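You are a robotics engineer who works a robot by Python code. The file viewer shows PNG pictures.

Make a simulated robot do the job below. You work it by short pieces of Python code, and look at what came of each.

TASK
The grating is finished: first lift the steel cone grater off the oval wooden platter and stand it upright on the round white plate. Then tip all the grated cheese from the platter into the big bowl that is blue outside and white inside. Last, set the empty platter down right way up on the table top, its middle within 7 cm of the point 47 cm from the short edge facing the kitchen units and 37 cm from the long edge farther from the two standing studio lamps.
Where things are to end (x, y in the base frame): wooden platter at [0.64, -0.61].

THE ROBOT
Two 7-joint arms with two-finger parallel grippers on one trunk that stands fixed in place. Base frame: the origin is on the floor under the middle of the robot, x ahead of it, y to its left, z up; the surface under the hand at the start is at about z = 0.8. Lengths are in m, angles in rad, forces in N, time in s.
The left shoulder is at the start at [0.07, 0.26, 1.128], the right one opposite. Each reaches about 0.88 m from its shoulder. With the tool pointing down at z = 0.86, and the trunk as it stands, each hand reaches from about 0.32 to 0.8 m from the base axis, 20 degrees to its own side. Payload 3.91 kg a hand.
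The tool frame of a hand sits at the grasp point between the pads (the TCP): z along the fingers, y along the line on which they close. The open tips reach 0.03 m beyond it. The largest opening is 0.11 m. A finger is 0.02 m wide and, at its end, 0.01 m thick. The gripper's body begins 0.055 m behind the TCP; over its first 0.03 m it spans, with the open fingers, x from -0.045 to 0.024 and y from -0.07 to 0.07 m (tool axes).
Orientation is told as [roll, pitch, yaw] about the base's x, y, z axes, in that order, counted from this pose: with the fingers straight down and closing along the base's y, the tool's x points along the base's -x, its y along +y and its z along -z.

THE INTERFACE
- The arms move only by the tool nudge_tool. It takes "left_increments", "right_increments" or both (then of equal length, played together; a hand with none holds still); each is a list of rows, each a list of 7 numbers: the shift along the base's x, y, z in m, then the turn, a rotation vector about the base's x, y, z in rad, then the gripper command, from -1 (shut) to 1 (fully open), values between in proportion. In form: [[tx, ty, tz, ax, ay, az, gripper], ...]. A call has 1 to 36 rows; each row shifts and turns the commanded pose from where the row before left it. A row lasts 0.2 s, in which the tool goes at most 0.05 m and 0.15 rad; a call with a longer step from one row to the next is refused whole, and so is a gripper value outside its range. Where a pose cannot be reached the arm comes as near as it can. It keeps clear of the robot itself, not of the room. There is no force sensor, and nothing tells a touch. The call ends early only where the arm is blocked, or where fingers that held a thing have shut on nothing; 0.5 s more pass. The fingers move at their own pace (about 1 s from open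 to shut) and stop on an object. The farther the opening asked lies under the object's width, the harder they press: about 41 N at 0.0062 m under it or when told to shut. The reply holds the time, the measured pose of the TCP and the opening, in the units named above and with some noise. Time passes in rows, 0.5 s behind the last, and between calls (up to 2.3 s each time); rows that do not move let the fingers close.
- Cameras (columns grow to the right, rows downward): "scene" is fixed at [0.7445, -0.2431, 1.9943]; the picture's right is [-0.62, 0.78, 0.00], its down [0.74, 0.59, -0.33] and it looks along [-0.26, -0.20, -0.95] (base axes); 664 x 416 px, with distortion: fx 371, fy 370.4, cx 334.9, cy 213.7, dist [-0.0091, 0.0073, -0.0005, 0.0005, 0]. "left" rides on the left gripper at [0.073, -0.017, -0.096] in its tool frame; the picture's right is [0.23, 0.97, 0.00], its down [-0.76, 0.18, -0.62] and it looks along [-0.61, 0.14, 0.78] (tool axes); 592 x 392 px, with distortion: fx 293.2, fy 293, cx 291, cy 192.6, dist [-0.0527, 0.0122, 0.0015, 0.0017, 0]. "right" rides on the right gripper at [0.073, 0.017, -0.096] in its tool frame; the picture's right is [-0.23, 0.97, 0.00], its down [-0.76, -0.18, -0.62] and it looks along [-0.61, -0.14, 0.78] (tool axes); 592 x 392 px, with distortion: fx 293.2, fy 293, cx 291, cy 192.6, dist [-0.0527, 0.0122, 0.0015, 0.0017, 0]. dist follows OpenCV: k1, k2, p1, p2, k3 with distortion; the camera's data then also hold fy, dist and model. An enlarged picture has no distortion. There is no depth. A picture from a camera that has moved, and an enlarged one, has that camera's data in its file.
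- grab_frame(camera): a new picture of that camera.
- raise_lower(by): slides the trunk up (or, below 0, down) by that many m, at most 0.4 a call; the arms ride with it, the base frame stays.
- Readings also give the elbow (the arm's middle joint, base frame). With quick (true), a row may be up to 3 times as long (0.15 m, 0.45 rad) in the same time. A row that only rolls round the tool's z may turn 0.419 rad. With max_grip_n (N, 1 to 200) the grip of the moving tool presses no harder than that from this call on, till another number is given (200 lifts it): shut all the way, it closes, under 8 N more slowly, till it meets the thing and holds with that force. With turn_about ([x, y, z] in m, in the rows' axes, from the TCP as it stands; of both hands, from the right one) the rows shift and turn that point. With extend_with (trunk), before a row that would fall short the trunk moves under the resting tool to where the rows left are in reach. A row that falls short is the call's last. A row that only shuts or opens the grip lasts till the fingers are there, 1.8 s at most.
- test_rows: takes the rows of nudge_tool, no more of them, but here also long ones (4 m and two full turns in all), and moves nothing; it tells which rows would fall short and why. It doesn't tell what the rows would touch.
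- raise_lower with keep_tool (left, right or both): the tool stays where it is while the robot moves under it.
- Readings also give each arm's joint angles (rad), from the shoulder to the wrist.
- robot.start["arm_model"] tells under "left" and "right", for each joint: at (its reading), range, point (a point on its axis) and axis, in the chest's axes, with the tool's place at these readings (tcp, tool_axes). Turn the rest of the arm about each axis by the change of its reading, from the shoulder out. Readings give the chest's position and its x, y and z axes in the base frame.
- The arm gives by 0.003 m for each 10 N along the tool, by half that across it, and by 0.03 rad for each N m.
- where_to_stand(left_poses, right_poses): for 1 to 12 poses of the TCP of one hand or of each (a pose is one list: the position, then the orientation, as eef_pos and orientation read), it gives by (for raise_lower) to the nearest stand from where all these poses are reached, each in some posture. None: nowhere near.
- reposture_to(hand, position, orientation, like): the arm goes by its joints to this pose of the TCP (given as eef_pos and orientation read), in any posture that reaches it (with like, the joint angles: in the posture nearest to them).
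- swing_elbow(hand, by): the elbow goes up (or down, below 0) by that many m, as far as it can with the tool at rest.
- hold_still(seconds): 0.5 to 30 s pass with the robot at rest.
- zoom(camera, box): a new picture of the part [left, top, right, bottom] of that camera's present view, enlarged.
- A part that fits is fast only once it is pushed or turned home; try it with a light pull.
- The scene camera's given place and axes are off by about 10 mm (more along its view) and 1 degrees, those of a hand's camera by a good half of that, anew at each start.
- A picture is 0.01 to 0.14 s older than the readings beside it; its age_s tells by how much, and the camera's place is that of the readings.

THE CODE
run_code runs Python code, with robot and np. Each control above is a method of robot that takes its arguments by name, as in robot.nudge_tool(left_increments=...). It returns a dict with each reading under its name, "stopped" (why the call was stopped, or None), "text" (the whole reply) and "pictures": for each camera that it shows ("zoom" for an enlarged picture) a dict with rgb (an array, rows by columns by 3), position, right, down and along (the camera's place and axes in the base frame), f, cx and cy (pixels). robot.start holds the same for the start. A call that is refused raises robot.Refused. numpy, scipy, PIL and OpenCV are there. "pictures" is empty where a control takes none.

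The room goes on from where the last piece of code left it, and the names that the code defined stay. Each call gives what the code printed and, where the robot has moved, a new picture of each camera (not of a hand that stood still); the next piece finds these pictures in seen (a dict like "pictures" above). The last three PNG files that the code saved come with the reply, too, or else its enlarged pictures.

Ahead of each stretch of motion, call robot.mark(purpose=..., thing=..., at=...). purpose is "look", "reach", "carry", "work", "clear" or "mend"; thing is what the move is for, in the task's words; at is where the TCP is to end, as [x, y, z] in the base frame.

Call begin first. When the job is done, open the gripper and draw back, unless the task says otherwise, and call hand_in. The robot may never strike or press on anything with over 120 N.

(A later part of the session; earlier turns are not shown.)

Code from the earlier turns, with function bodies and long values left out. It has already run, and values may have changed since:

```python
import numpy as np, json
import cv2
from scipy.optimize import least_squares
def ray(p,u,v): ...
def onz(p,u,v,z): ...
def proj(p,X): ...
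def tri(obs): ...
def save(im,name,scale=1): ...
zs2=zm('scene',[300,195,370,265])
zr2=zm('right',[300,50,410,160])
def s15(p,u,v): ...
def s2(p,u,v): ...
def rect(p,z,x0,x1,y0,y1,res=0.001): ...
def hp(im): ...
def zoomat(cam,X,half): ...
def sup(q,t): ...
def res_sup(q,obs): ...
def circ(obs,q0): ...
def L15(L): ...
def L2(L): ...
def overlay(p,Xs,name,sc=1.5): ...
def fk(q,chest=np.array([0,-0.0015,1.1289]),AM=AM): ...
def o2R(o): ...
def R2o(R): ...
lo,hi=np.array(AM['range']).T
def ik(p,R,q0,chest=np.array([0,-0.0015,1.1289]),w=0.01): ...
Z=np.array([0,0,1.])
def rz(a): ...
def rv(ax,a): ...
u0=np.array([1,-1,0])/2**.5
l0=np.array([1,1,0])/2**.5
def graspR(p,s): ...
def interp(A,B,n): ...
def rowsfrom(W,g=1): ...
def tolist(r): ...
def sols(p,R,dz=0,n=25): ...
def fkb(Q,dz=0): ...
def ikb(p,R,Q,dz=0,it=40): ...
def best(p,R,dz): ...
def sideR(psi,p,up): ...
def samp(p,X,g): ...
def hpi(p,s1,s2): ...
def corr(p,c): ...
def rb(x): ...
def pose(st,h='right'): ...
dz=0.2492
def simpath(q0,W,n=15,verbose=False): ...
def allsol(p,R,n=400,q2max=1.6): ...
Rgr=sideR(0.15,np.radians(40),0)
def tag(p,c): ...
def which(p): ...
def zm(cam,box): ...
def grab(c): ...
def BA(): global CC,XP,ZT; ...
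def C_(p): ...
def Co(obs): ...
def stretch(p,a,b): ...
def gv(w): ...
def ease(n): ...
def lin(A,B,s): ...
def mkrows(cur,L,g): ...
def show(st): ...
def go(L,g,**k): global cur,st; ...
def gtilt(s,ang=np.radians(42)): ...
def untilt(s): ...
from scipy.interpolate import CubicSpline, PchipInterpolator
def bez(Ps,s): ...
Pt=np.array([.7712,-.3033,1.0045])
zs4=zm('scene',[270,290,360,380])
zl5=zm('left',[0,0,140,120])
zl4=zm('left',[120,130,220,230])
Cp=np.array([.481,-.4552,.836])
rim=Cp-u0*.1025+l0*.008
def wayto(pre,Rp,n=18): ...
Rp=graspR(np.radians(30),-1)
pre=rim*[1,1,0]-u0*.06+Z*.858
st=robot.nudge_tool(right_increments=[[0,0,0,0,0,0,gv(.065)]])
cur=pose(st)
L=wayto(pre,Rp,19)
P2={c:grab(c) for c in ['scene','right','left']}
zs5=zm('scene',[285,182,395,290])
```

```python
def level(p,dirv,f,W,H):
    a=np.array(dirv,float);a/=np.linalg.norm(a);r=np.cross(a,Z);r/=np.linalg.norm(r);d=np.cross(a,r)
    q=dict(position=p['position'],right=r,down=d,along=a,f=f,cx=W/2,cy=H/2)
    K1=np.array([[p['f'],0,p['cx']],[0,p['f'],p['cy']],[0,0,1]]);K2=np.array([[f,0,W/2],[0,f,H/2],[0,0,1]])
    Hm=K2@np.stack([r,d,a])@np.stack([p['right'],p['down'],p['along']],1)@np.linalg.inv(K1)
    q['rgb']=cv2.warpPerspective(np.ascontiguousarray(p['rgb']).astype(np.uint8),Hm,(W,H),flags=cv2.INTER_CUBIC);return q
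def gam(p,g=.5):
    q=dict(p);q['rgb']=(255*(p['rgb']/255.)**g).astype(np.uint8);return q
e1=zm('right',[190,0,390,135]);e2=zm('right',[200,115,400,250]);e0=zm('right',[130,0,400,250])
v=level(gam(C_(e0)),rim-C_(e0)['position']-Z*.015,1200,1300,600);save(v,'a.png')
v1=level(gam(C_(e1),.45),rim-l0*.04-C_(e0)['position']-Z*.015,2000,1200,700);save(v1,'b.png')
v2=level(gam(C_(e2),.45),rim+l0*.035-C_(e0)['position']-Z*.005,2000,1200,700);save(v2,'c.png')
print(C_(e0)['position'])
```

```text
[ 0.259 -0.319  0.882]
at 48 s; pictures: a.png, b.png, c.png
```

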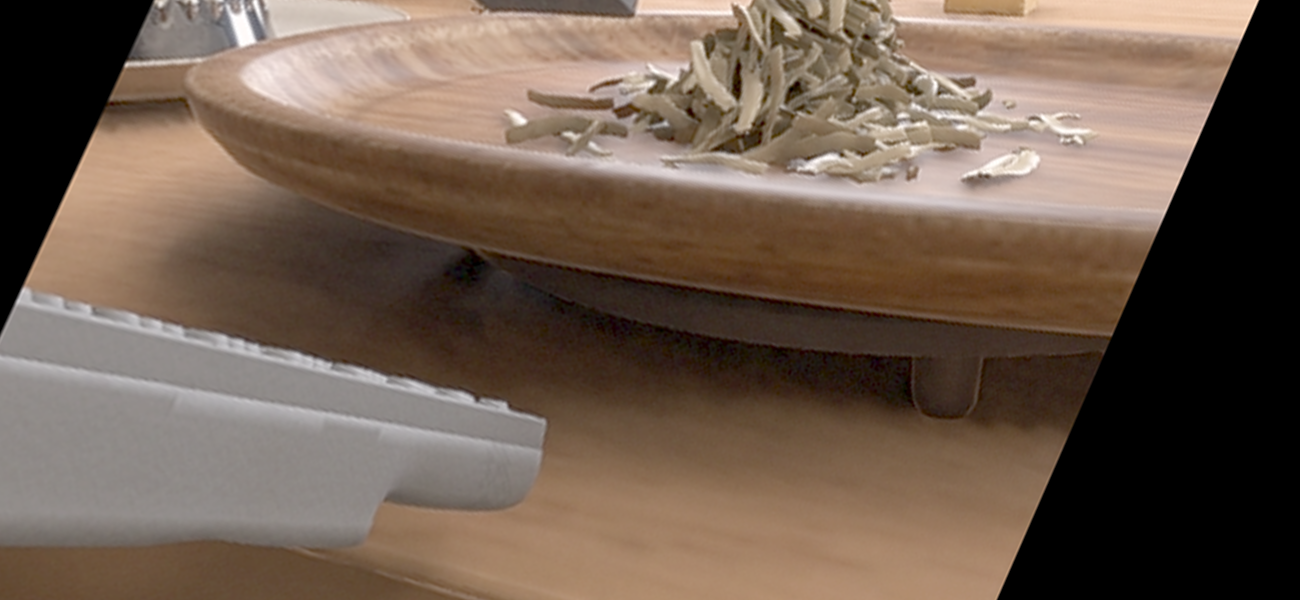

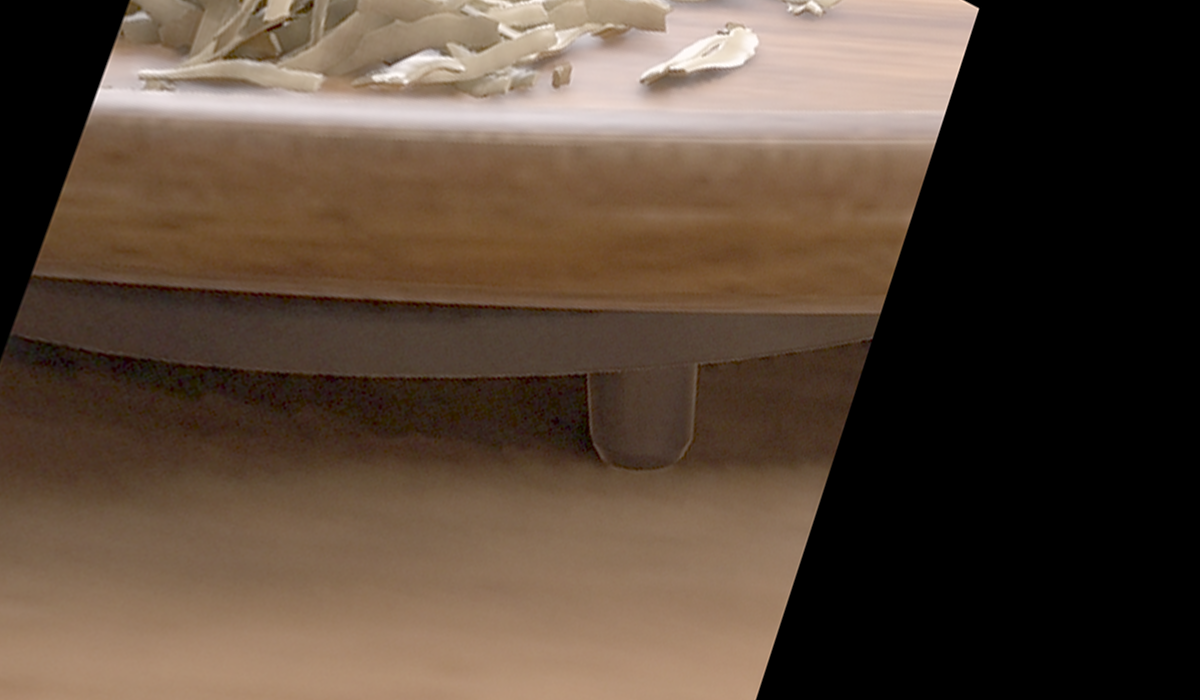

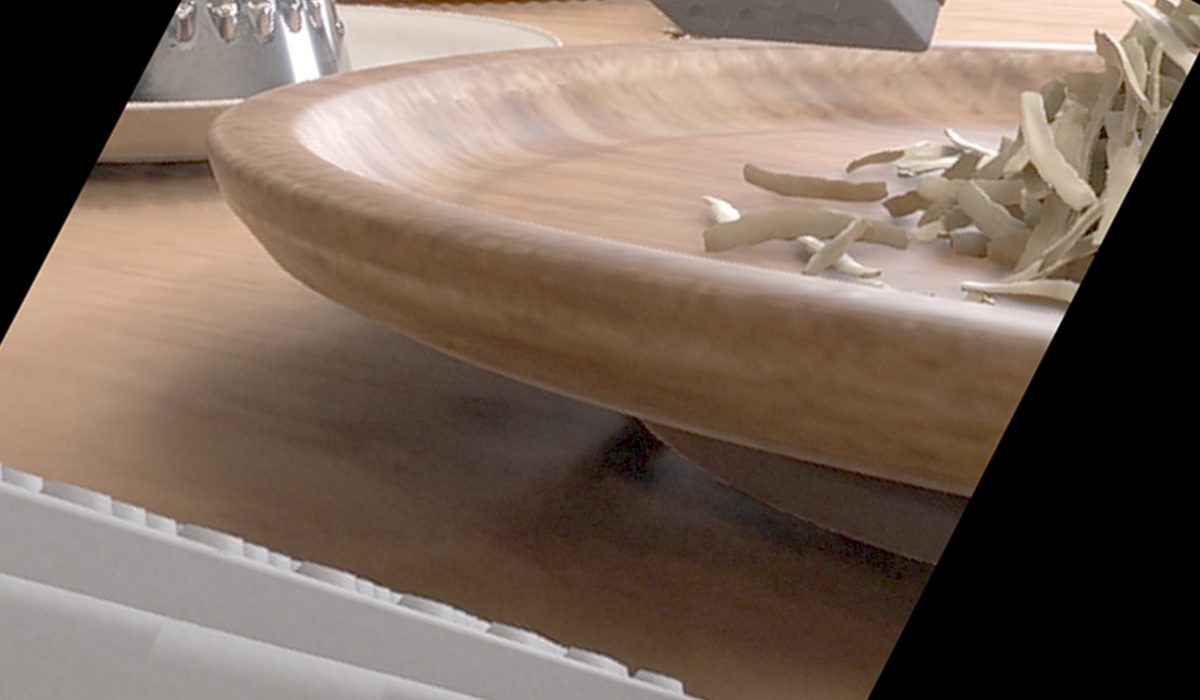

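```python
def loc(X): d=np.array(X)-Cp*[1,1,0];return np.round([d@l0,-d@u0,d[2]],4)
print('foot',loc(onz(v1,642,460,.8006)).tolist(),'foot2 shadow',loc(onz(v2,635,450,.8006)).tolist())
tr=[(v1,[(12,335),(100,355),(200,368),(300,375),(420,378),(560,374),(700,364),(800,352),(870,340)]),(v2,[(668,450),(720,483),(780,511),(860,540),(930,561)])]
for z in [.808,.810,.812,.814,.816]:
    f=least_squares(lambda q:res_sup([q[0],q[1],z,q[2],q[2],0,2],tr),[.48,-.455,.08]);print(z,loc([*f.x[:2],z]).tolist(),round(f.x[2],4),f.fun.std())
# section: rays of silhouettes drawn in (offset from outline, z)
qo=[0.481,-0.4552,0.836,0.157,0.1025,0.785,2.2442]
out2=[(C_(zs5),L2([(600,39),(520,52),(450,93),(400,170),(374,260),(372,370),(388,500),(420,610),(480,698),(560,742),(630,753),(710,738),(780,690),(830,600),(855,500),(858,420),(845,310),(820,215),(780,130),(720,70),(670,48)]))]
OL=np.array([loc(onz(out2[0][0],u,w,.836)) for u,w in out2[0][1]]);print(OL[13:19])
ang=np.arctan2(OL[:,1]/.1025,OL[:,0]/.157);o_=np.argsort(ang);cs=CubicSpline(np.r_[ang[o_],ang[o_][0]+2*np.pi],np.r_[OL[o_,:2],OL[o_[:1],:2]],bc_type='periodic')
OUT=cs(np.linspace(-np.pi,np.pi,1500))
def sdist(xy): return -cv2.pointPolygonTest((OUT*1000).astype(np.float32),(float(xy[0]*1000),float(xy[1]*1000)),True)/1000
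im=np.full((800,1200,3),255,np.uint8)
def px(s,z): return (int(900+s*15000),int(750-(z-.8)*15000))
for s in np.arange(-.06,.021,.005): cv2.line(im,px(s,.8),px(s,.85),(220,220,220),1);cv2.putText(im,'%d'%round(s*1000),px(s,.798),0,.5,(0,0,0))
for z in np.arange(.8,.851,.005): cv2.line(im,px(-.06,z),px(.02,z),(220,220,220),1);cv2.putText(im,'%.3f'%z,px(-.06,z),0,.5,(0,0,0))
def drawray(p,u,w,col):
    o,r=ray(p,u,w);P=[loc(o+r*t) for t in np.arange(.12,.5,.001)];P=np.array([px(sdist(x),x[2]) for x in P]);cv2.polylines(im,[P],False,col,1,cv2.LINE_AA)
for u,w in [(207,140),(215,118),(240,102),(212,170),(235,212),(270,255),(300,282),(380,323)]: drawray(v2,u,w,(255,150,0))
for u,w in [(500,374),(640,418),(800,462),(960,495)]: drawray(v2,u,w,(255,0,0))
for u,w in [(40,277),(300,296),(600,311),(870,315)]: drawray(v1,u,w,(255,0,255))
for u,w in [(110,89),(400,101),(700,110),(940,112)]: drawray(v1,u,w,(0,0,255))
for u,w in [(500,216),(700,256),(900,291)]: drawray(v2,u,w,(0,160,255))
for u,w in [(100,355),(200,368)]: drawray(v1,u,w,(0,160,0))
for u,w in [(860,540),(930,561)]: drawray(v2,u,w,(0,160,0))
save(im,'a.png')
print('shred on near rim', [loc(onz(C_(zs5),*L2([p_])[0],.835)).tolist() for p_ in [(768,258),(797,292),(768,337),(795,347),(752,437),(748,465),(750,478),(722,525),(652,570),(590,290)]])
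overlay(v,[np.array([Cp*[1,1,0]+l0*a-u0*b+Z*.836 for a,b in OUT[::8]])],'b.png',1)
```

```text
foot [-0.0318, 0.0797, 0.8006] foot2 shadow [0.0738, 0.0497, 0.8006]
0.808 [0.0054, -0.0129, 0.808] 0.095 0.0003310742483519516
0.81 [0.0036, -0.0057, 0.81] 0.0925 0.0003221493192328267
0.812 [0.0019, 0.0014, 0.812] 0.0899 0.0003132243901165801
0.814 [0.0001, 0.0086, 0.814] 0.0873 0.0003042994610004743
0.816 [-0.0017, 0.0158, 0.816] 0.0848 0.00029537453188411357
[[ 0.103  0.079  0.836]
 [ 0.062  0.095  0.836]
 [ 0.028  0.101  0.836]
 [-0.02   0.102  0.836]
 [-0.064  0.098  0.836]
 [-0.105  0.086  0.836]]
shred on near rim [[-0.0475, 0.073, 0.835], [-0.031, 0.0834, 0.835], [-0.0124, 0.0684, 0.835], [-0.0067, 0.0793, 0.835], [0.0304, 0.0561, 0.835], [0.0422, 0.0529, 0.835], [0.0479, 0.053, 0.835], [0.0665, 0.0389, 0.835], [0.0822, 0.0077, 0.835], [-0.0417, -0.0045, 0.835]]
at 48 s; pictures: a.png, b.png
```

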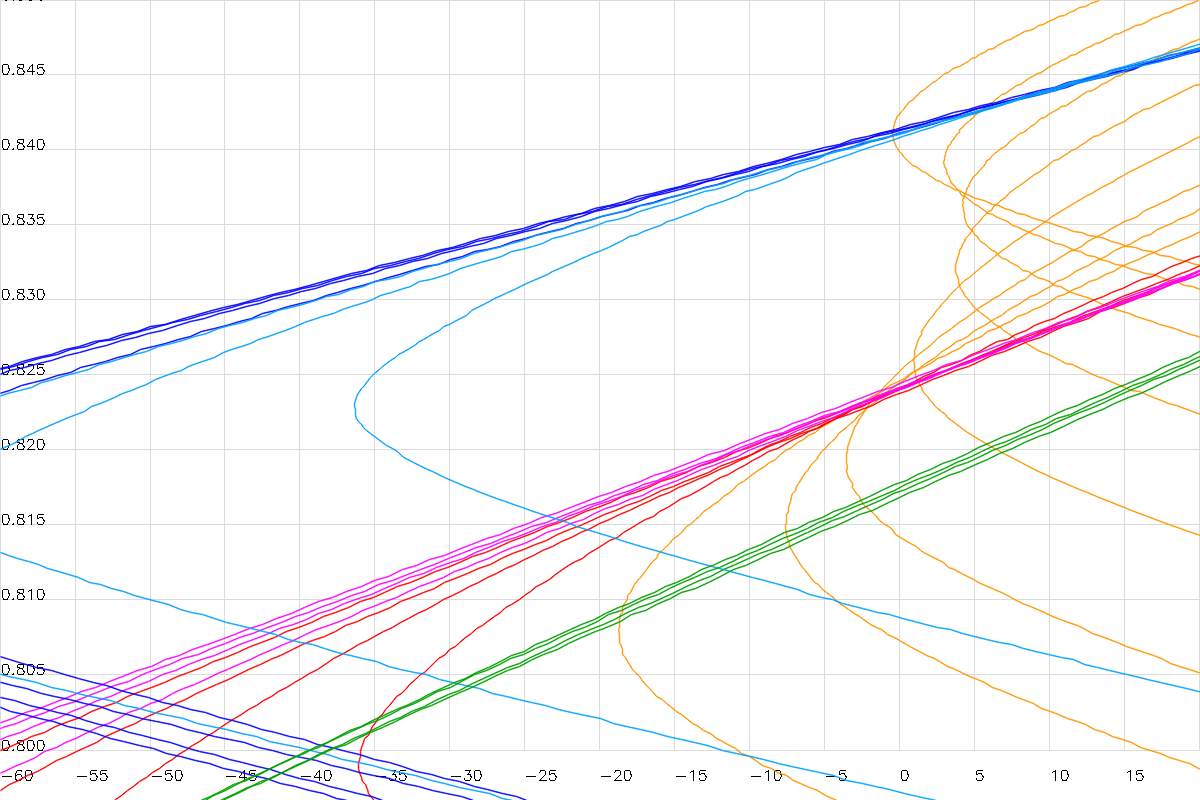

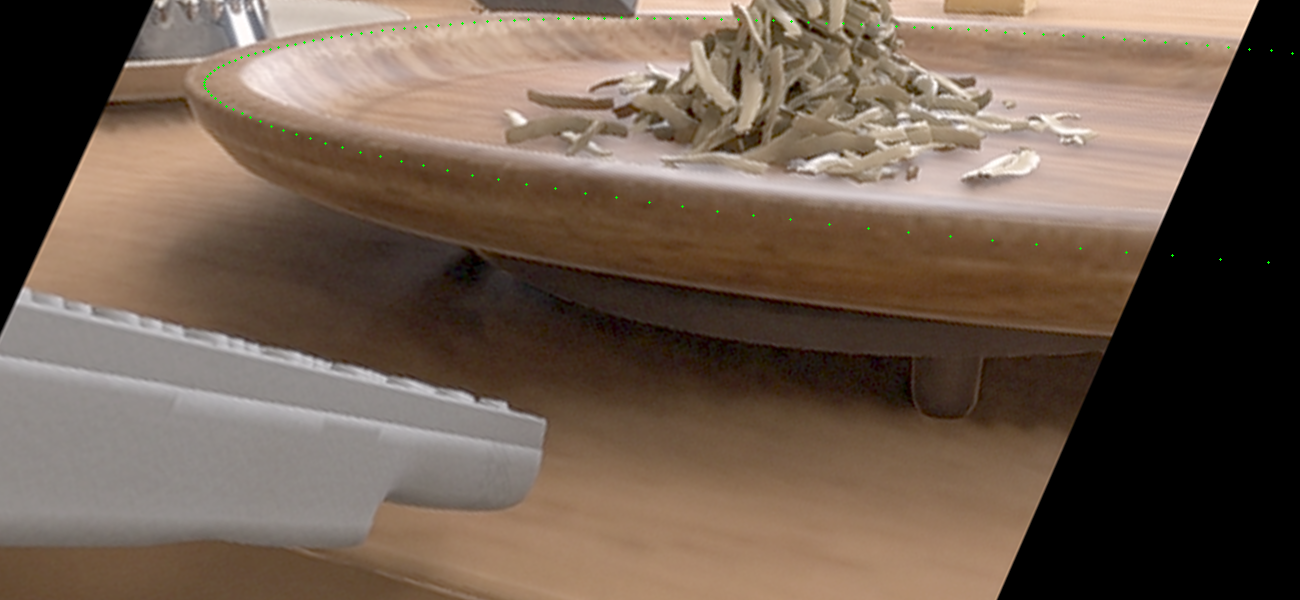

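```python
for a,b in [((665,272),(519,147)),((694,286),(564,128))]:
    X,e=tri([s15(C_(zs2),*a),s15(C_(zr2),*b)]);print('B end',loc(X).tolist(),e,proj(v1,X))
for p_ in [(768,258),(797,292)]: print('N',proj(v1,onz(C_(zs5),*L2([p_])[0],.835)))
Bc=np.array([.3324,-.7907,.9043])
tipm=Cp*[1,1,0]-u0*(.1025-.015)+l0*.008+Z*.8275
Pg=tipm-Rp[:,2]*.029;print(Pg)
def pourpose(kind,yaw,tl,lipw):
    if kind=='side': Rw=rz(yaw)@rv(l0,np.radians(tl));lip=Cp+u0*.1025+l0*.018
    else: Rw=rz(yaw)@rv(u0,np.radians(tl));lip=Cp-l0*.157
    return (lipw+Rw@(Pg-lip),Rw@Rp)
for kind,yaw in [('side',0),('side',-.4),('side',-.8),('side',-1.1),('end',0),('end',-.4)]:
    W=[cur,(Pg,Rp),(Pg+Z*.04,Rp),(Pg+Z*.11+u0*.04,Rp)]+[pourpose(kind,yaw,t_,Bc+Z*h) for t_,h in [(0,.05),(30,.03),(60,.02),(90,.02),(110,.02),(60,.05)]]+[(Pg+[.12,-.16,.1],Rp),(Pg+[.159,-.155,-.012],Rp)]
    print(kind,yaw,robot.test_rows(right_increments=tolist(rowsfrom(W)))['text'])
    for w in W[4:9]:
        Q=allsol(*w,100,2.6)
        if len(Q): m=np.minimum(Q-lo,hi-Q).min(1);i=m.argmax();print('    ',w[0],m[i].round(2),Q[i])
```

```text
B end [-0.0126, 0.0691, 0.8369] [8.697956688342652e-05, 8.697956688336415e-05] [[466.7    57.017]]
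B end [-0.0059, 0.0791, 0.8374] [4.192605982597367e-05, 4.19260598259955e-05] [[370.037  73.863]]
N [[825.541 103.796]]
N [[628.617 124.224]]
[ 0.407 -0.37   0.842]
side 0 right hand would fall short: row 5, 6, 7, 8, 9, 10, 11 (row 5: joint 3, 5, 6 at its end (1 is at the shoulder); short by 0.094 m and 0.524 rad; another posture of the arm reaches the last pose; with extend_with the robot looks for a place from which the rows are in reach)
     [ 0.173 -0.646  0.96 ] 0.45 [-0.704  0.069  0.984  2.026 -0.365 -0.456 -0.883]
     [ 0.196 -0.668  1.047] 0.37 [ 2.155  0.961  1.987  2.148  0.968 -0.562  0.847]
     [ 0.253 -0.725  1.114] 0.6 [2.22  0.724 1.966 1.662 0.683 0.4   1.454]
side -0.4 right hand would fall short: row 5, 6, 7, 8, 9, 10 (row 5: the arm can't take that pose from this posture; short by 0.065 m and 0.367 rad; another posture of the arm reaches the last pose; with extend_with the robot looks for a place from which the rows are in reach)
     [ 0.242 -0.595  0.96 ] 0.38 [-0.518  0.232  0.212  2.13   1.062 -0.829 -1.476]
     [ 0.254 -0.625  1.047] 0.26 [ 0.963  1.738 -1.499  2.255 -1.141 -0.768  1.672]
     [ 0.285 -0.7    1.114] 0.61 [2.078 0.609 1.944 1.692 0.854 0.332 1.983]
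side -0.8 right hand would fall short: row 5, 6, 7, 8, 9, 10 (row 5: the arm would meet the robot's body; short by 0.058 m and 0.332 rad; another posture of the arm reaches the last pose; with extend_with the robot looks for a place from which the rows are in reach)
     [ 0.326 -0.575  0.96 ] 0.18 [ 0.182 -0.217  0.611  1.899  1.183 -0.439 -2.07 ]
     [ 0.325 -0.607  1.047] 0.23 [-0.925  2.189  0.007  2.099 -0.931 -0.446  2.487]
     [ 0.324 -0.688  1.114] 0.53 [-0.21   1.944 -0.385  1.641 -0.94   0.325  1.727]
     [ 0.322 -0.797  1.139] 0.02 [ 1.317  1.251 -2.55   0.117  0.492  1.914  2.465]
side -1.1 right hand would fall short: row 4, 5, 6, 7, 8, 9, 10 (row 4: joint 6 at its end (1 is at the shoulder); short by 0.065 m and 0.384 rad; another posture of the arm reaches the last pose; with extend_with the robot looks for a place from which the rows are in reach)
     [ 0.389 -0.583  0.96 ] 0.18 [ 0.584 -0.222  0.863  1.508  1.228 -0.061 -1.972]
     [ 0.38  -0.613  1.047] 0.08 [ 1.893  1.081 -2.469  1.781 -1.381 -0.268  2.58 ]
     [ 0.355 -0.69   1.114] 0.45 [-0.404  1.921 -0.137  1.541 -1.015  0.337  2.001]
     [ 0.321 -0.793  1.139] 0.3 [-0.85   1.877 -0.375  0.735  0.052  1.467  2.303]
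end 0 right hand would fall short: row 4, 5, 6, 7, 8, 9, 10, 11 (row 4: joint 3, 5 at its end (1 is at the shoulder); short by 0.022 m and 0.0 rad; another posture of the arm reaches the last pose; with extend_with the robot looks for a place from which the rows are in reach)
     [ 0.369 -0.594  0.96 ] 0.55 [-0.471  0.887 -0.255  1.967  0.83  -0.926 -0.754]
     [ 0.352 -0.612  1.022] 0.45 [-0.193  0.114  1.119  2.063 -0.877 -0.683 -0.385]
     [ 0.307 -0.656  1.07 ] 0.55 [-0.411  0.288  1.216  1.96  -0.901 -0.202  0.241]
     [ 0.249 -0.715  1.089] 0.62 [-0.504  0.352  1.318  1.676 -0.846  0.287  0.586]
     [ 0.209 -0.755  1.077] 0.61 [-0.541  0.402  1.289  1.412 -0.742  0.613  0.801]
end -0.4 every row is in reach
     [ 0.443 -0.624  0.96 ] 0.55 [ 0.314  1.069 -1.098  1.68   0.886 -1.462 -0.251]
     [ 0.42  -0.634  1.022] 0.58 [-0.287  0.804 -0.105  1.937  0.841 -1.047 -0.385]
     [ 0.362 -0.657  1.07 ] 0.45 [-0.688  0.772  0.273  2.063  0.585 -0.686  0.285]
     [ 0.285 -0.689  1.089] 0.52 [-0.396  0.14   1.097  1.991 -0.364 -0.175  0.511]
     [ 0.233 -0.71   1.077] 0.57 [-0.557  0.171  0.982  1.841 -0.069  0.178  0.865]
at 48 s; pictures: scene
```

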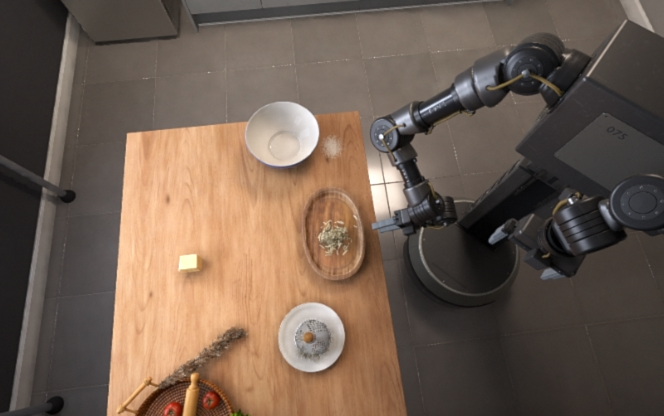

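```python
cs5=C_(zs5)
Xs=[np.array([onz(cs5,*L2([p_])[0],z) for z in np.arange(.826,.8441,.002)]) for p_ in [(768,258),(797,292),(641,304),(697,317)]]
vv=level(gam(C_(e1),.8),rim-l0*.04-C_(e0)['position']+Z*.005,2000,1200,500)
overlay(vv,Xs,'a.png',1.3)
zl6=zm('left',[20,0,110,50]);overlay(C_(zl6),Xs,'b.png',2)
```

```text
at 48 s; pictures: a.png, b.png
```

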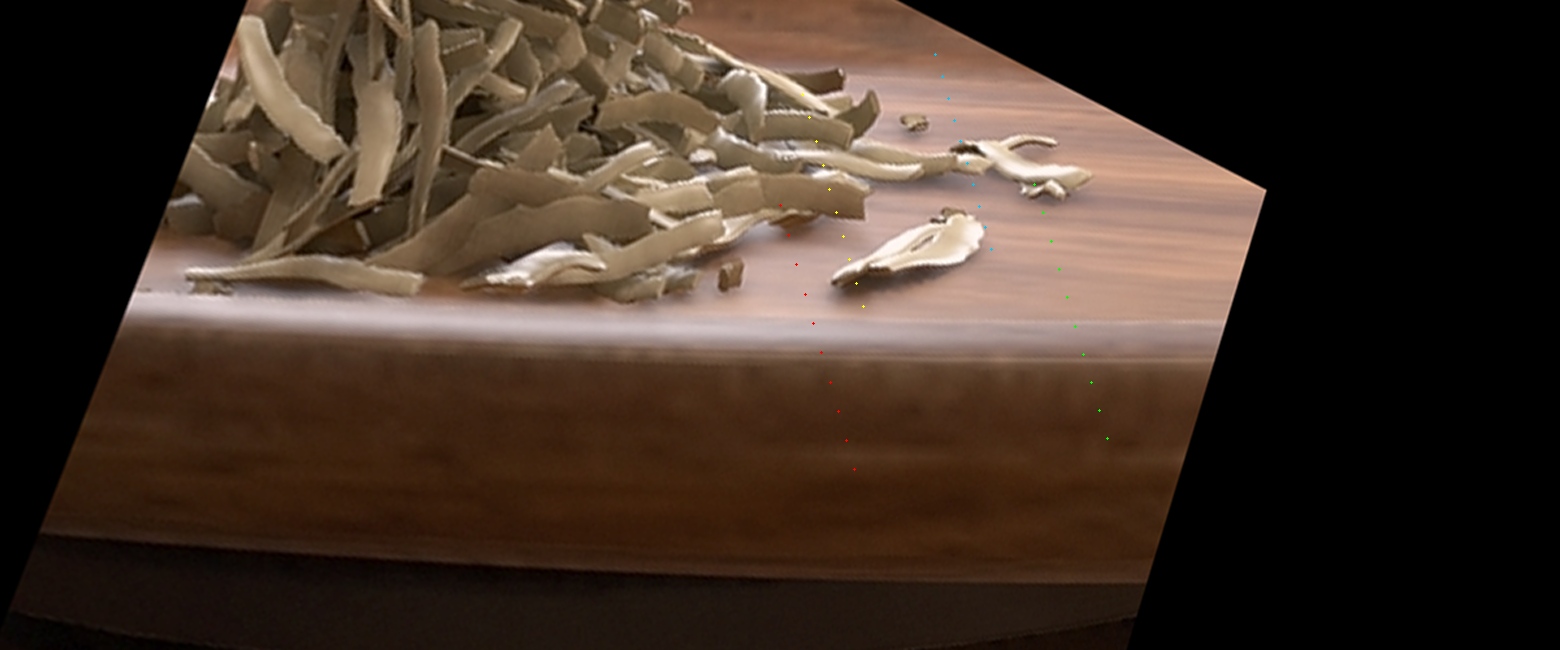

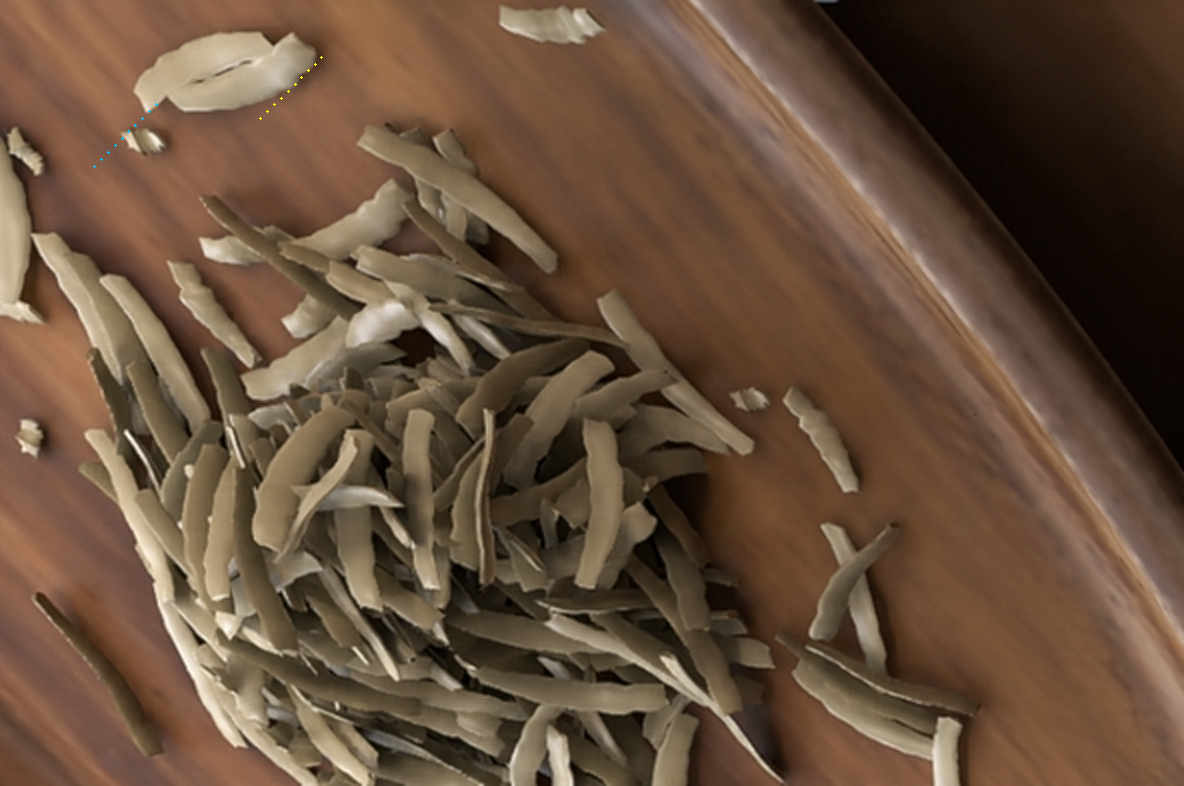

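```python
tipm=Cp*[1,1,0]-u0*(.1022-.015)+l0*.008+Z*.8266
Pg=tipm-Rp[:,2]*.029
L=[(bez([cur[0],Pg-Rp[:,2]*.035,Pg],s),Rp) for s in ease(5)]
robot.mark(purpose='reach',thing='oval wooden platter',at=Pg.tolist())
go(L,[gv(w) for w in [.038,.032,.031,.031,.031]])
def rimview(name,f=2400):
    e=zm('right',[190,50,370,220]);c=C_(e);v=level(gam(c,.5),cur[0]+cur[1][:,2]*.02-c['position'],f,1300,900);save(v,name);return v
vg=rimview('a.png')
zs6=zm('scene',[340,210,395,255]);save(zs6,'b.png',1.5)
zl6=zm('left',[50,0,130,50]);save(gam(zl6,.7),'c.png',1.5)
```

```text
t 49.3 stopped None pos [0.4087, -0.3707, 0.8414] ori [-1.041, -0.002, 0.792] w 0.0318 
 q [0.604, 0.644, -1.562, 1.651, -1.136, -1.817, 1.751] elbow [0.2556, -0.4609, 1.1124] chest [0.0007, -0.0003, 1.3776]
 err [ 0.001 -0.001  0.   ] [0.006 0.003 0.007]
at 49 s; pictures: scene, right, a.png, b.png, c.png
```

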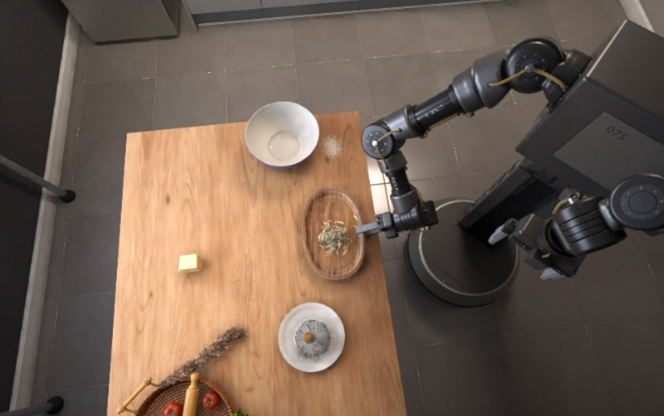

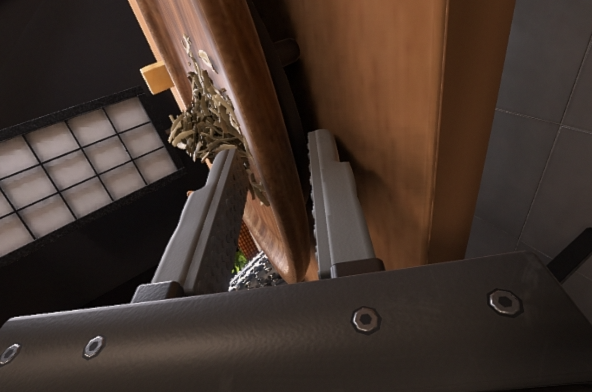

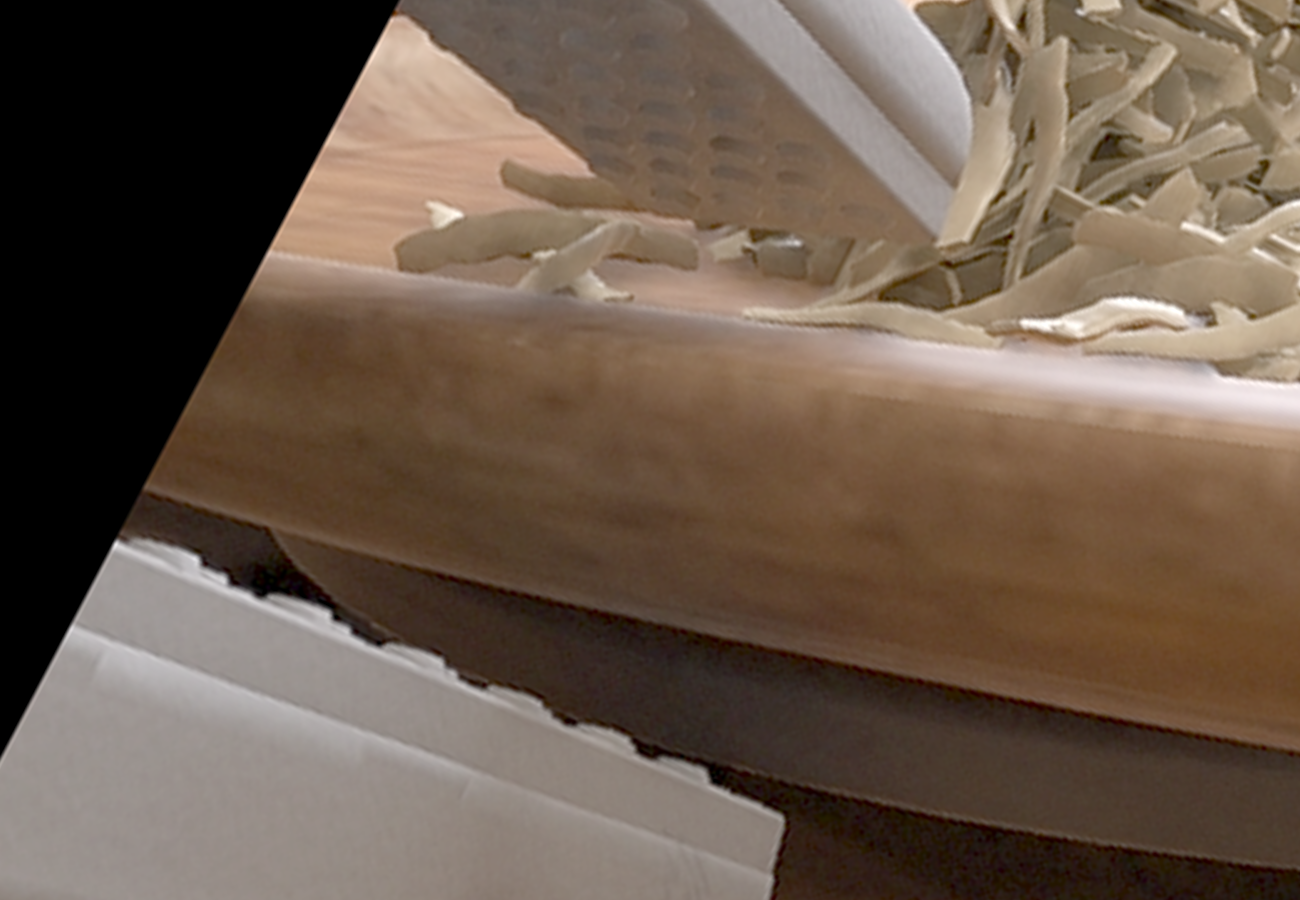

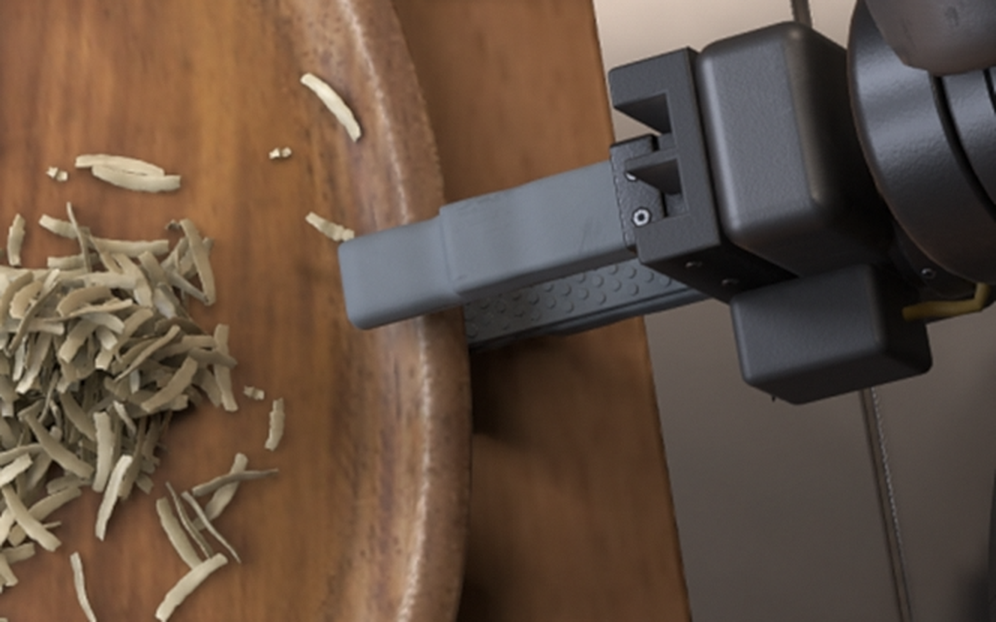

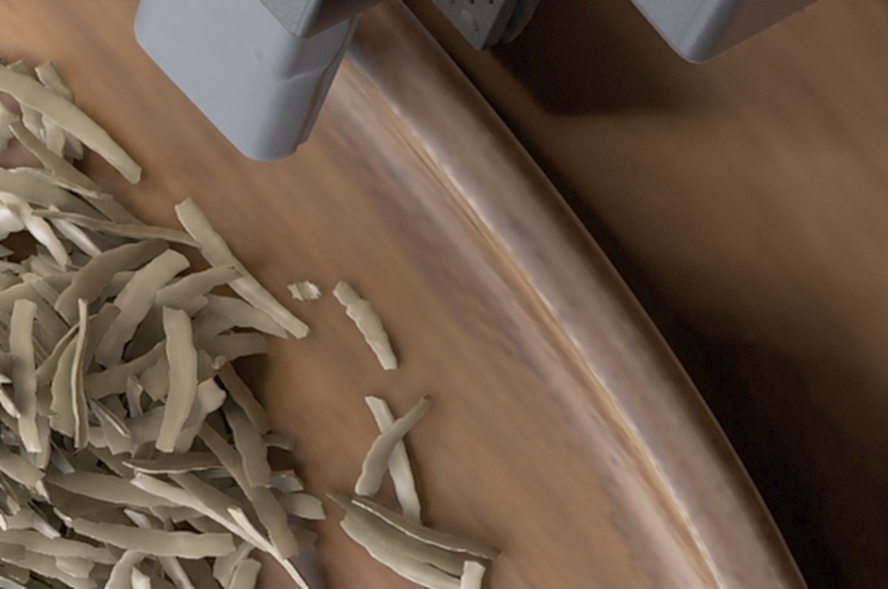

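```python
for u,w in [(600,610),(800,651),(1000,693),(1280,746)]: drawray(vg,u,w,(120,0,0))
for u,w in [(600,303),(740,316),(1000,342),(1280,378)]: drawray(vg,u,w,(0,0,0))
trg=[(760,778),(900,808),(1050,835),(1280,866),(275,535),(310,580),(380,632)]
for u,w in trg[:3]: drawray(vg,u,w,(0,90,0))
for sy in(-1,1):
    P=[loc(cur[0]+cur[1]@[0,sy*y,z]) for y,z in[(.0159,0),(.0159,.029),(.0259,.029),(.0259,0)]]
    cv2.polylines(im,[np.array([px(sdist(x),x[2]) for x in P])],False,(100,100,100),3)
save(im,'a.png')
f=least_squares(lambda q:res_sup([q[0],q[1],q[3],q[2],q[2],0,2],tr+[(vg,trg)]),[.48,-.455,.08,.812]);print(loc([*f.x[:2],f.x[3]]).tolist(),round(f.x[2],4),f.fun.std())
print(proj(vg,[cur[0]+cur[1]@[.0097,y,.029] for y in(-.0159,.0159)]))
```

```text
[0.0063, -0.017, 0.8076] 0.0979 0.0004029570373644546
[[944.675 257.814]
 [796.617 801.022]]
at 49 s; pictures: a.png
```

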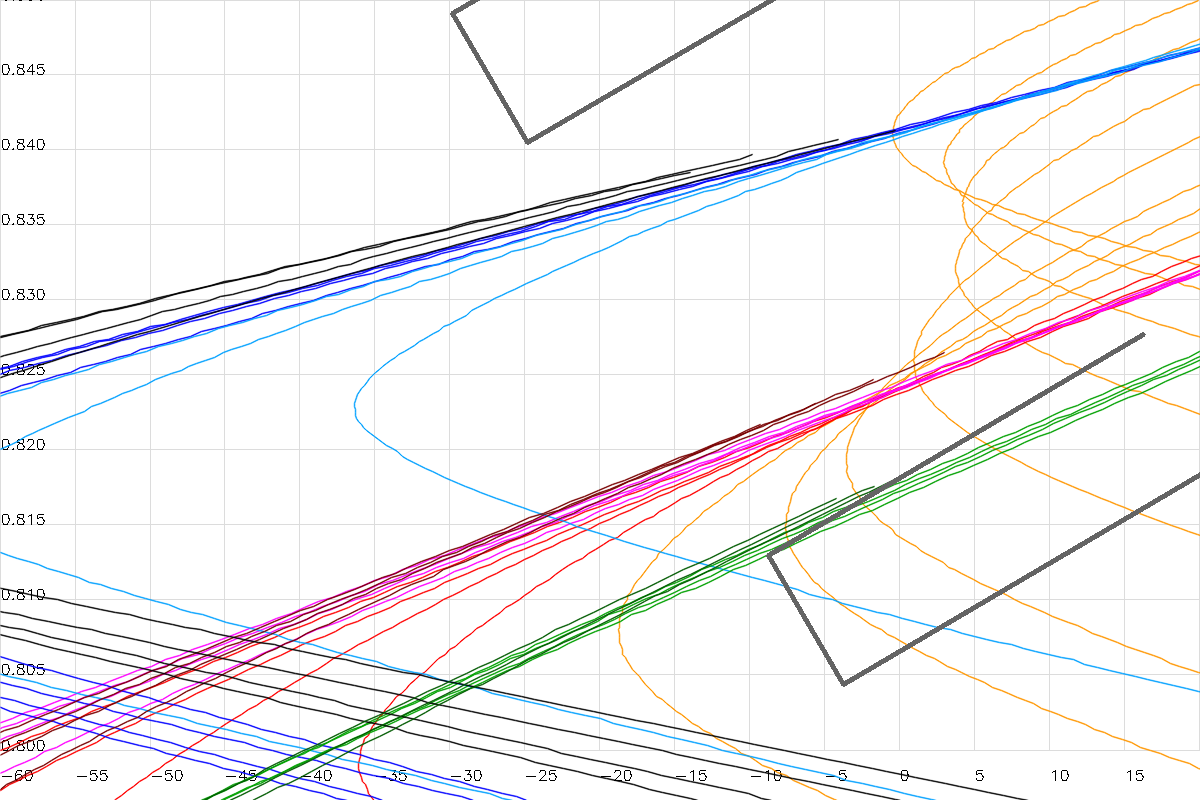

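```python
robot.mark(purpose='reach',thing='oval wooden platter',at=Pg.tolist())
st=robot.nudge_tool(right_increments=[[0,0,0,0,0,0,-1]],max_grip_n=200);cur=pose(st);show(st)
vg2=rimview('a.png');hand_g=grab('right');pose_g=cur
zs7=zm('scene',[285,182,395,290]);save(zs7,'b.png',2)
```

```text
t 50.1 stopped None pos [0.409, -0.3708, 0.8416] ori [-1.039, -0.006, 0.791] w 0.0151 
 q [0.607, 0.646, -1.564, 1.655, -1.138, -1.81, 1.756] elbow [0.2539, -0.4645, 1.1101] chest [0.0005, -0.0003, 1.3776]
at 52 s; pictures: scene, right, a.png, b.png
```

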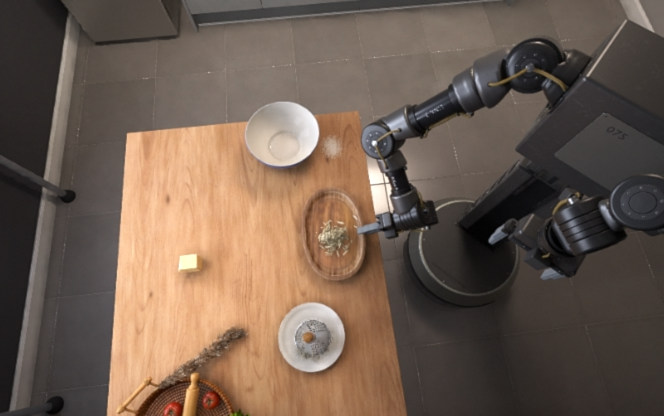

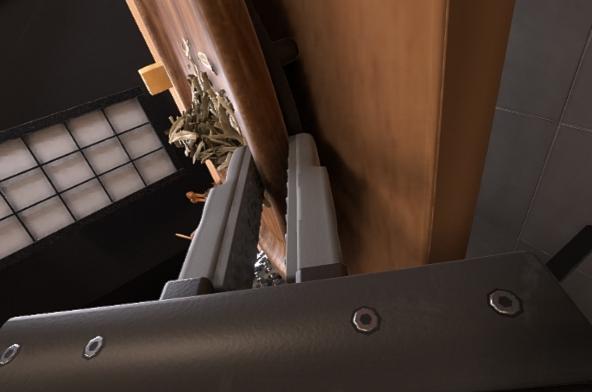

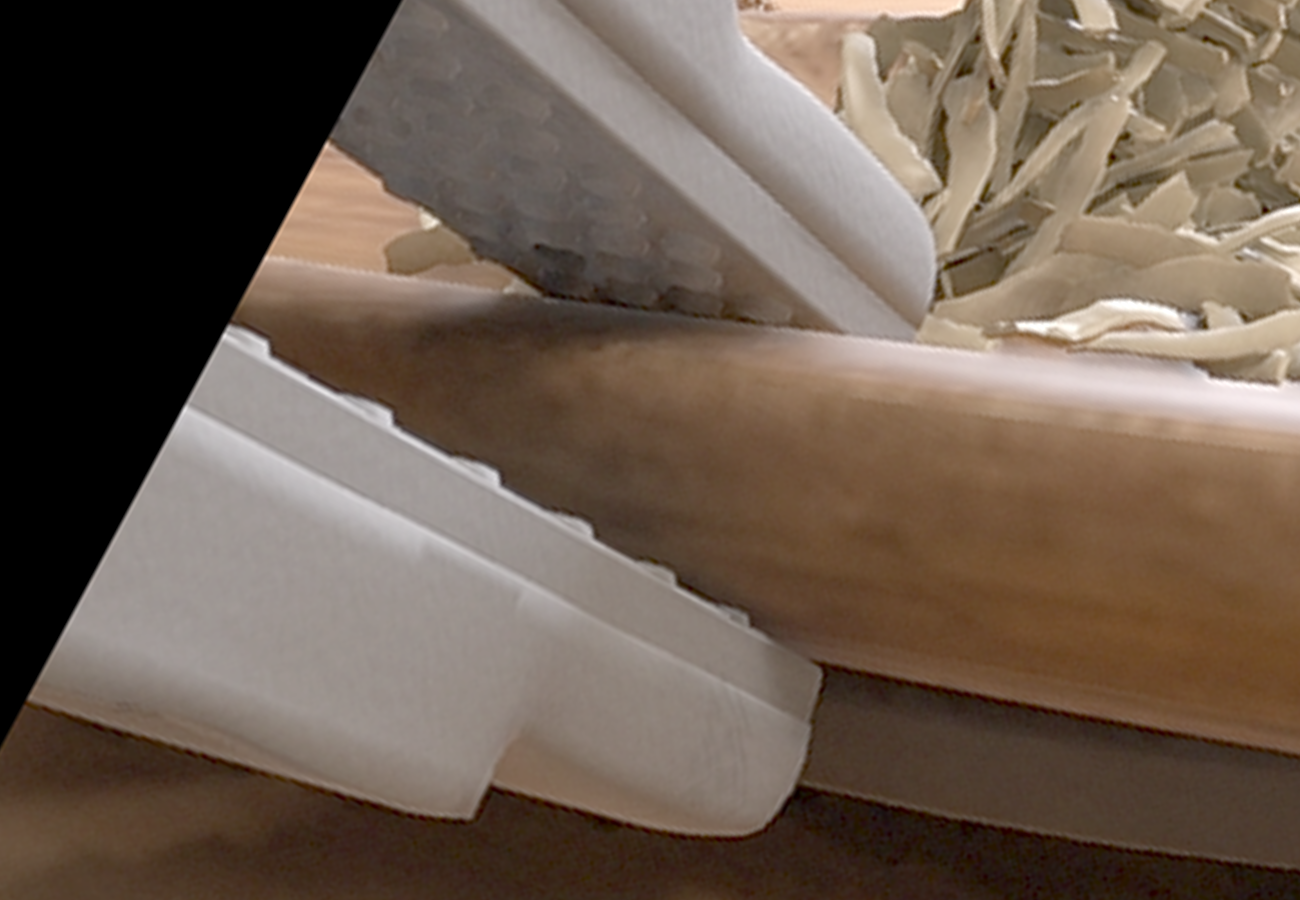

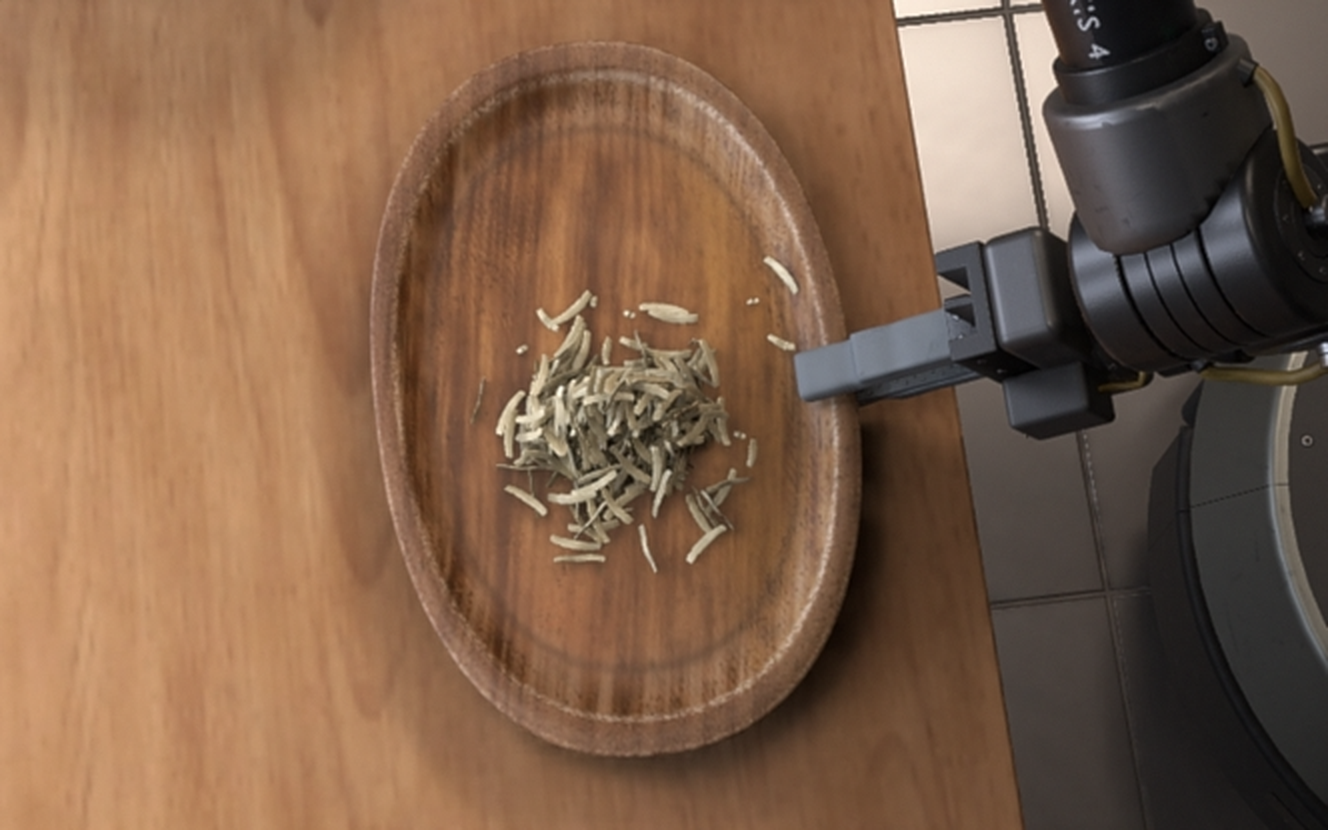

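```python
robot.mark(purpose='carry',thing='oval wooden platter',at=[0.44,-0.62,0.96])
Pg=cur[0].copy()
go([(Pg+Z*h,Rp) for h in [.003,.009,.018,.027,.032]],-1)
h2=grab('right')
save(np.hstack([gam(hand_g,.6)['rgb'][:300,100:400],gam(h2,.6)['rgb'][:300,100:400]]),'a.png',2.2)
zs8=zm('scene',[285,175,395,285]);save(zs8,'b.png',1.5)
```

```text
t 53.8 stopped None pos [0.4077, -0.3709, 0.873] ori [-1.044, 0.005, 0.784] w 0.015 
 q [0.518, 0.705, -1.375, 1.789, -1.082, -1.885, 1.55] elbow [0.2282, -0.4816, 1.1132] chest [0.0008, -0.0006, 1.3776]
 err [-0.001 -0.    -0.001] [-0.001  0.006 -0.001]
at 55 s; pictures: scene, right, a.png, b.png
```

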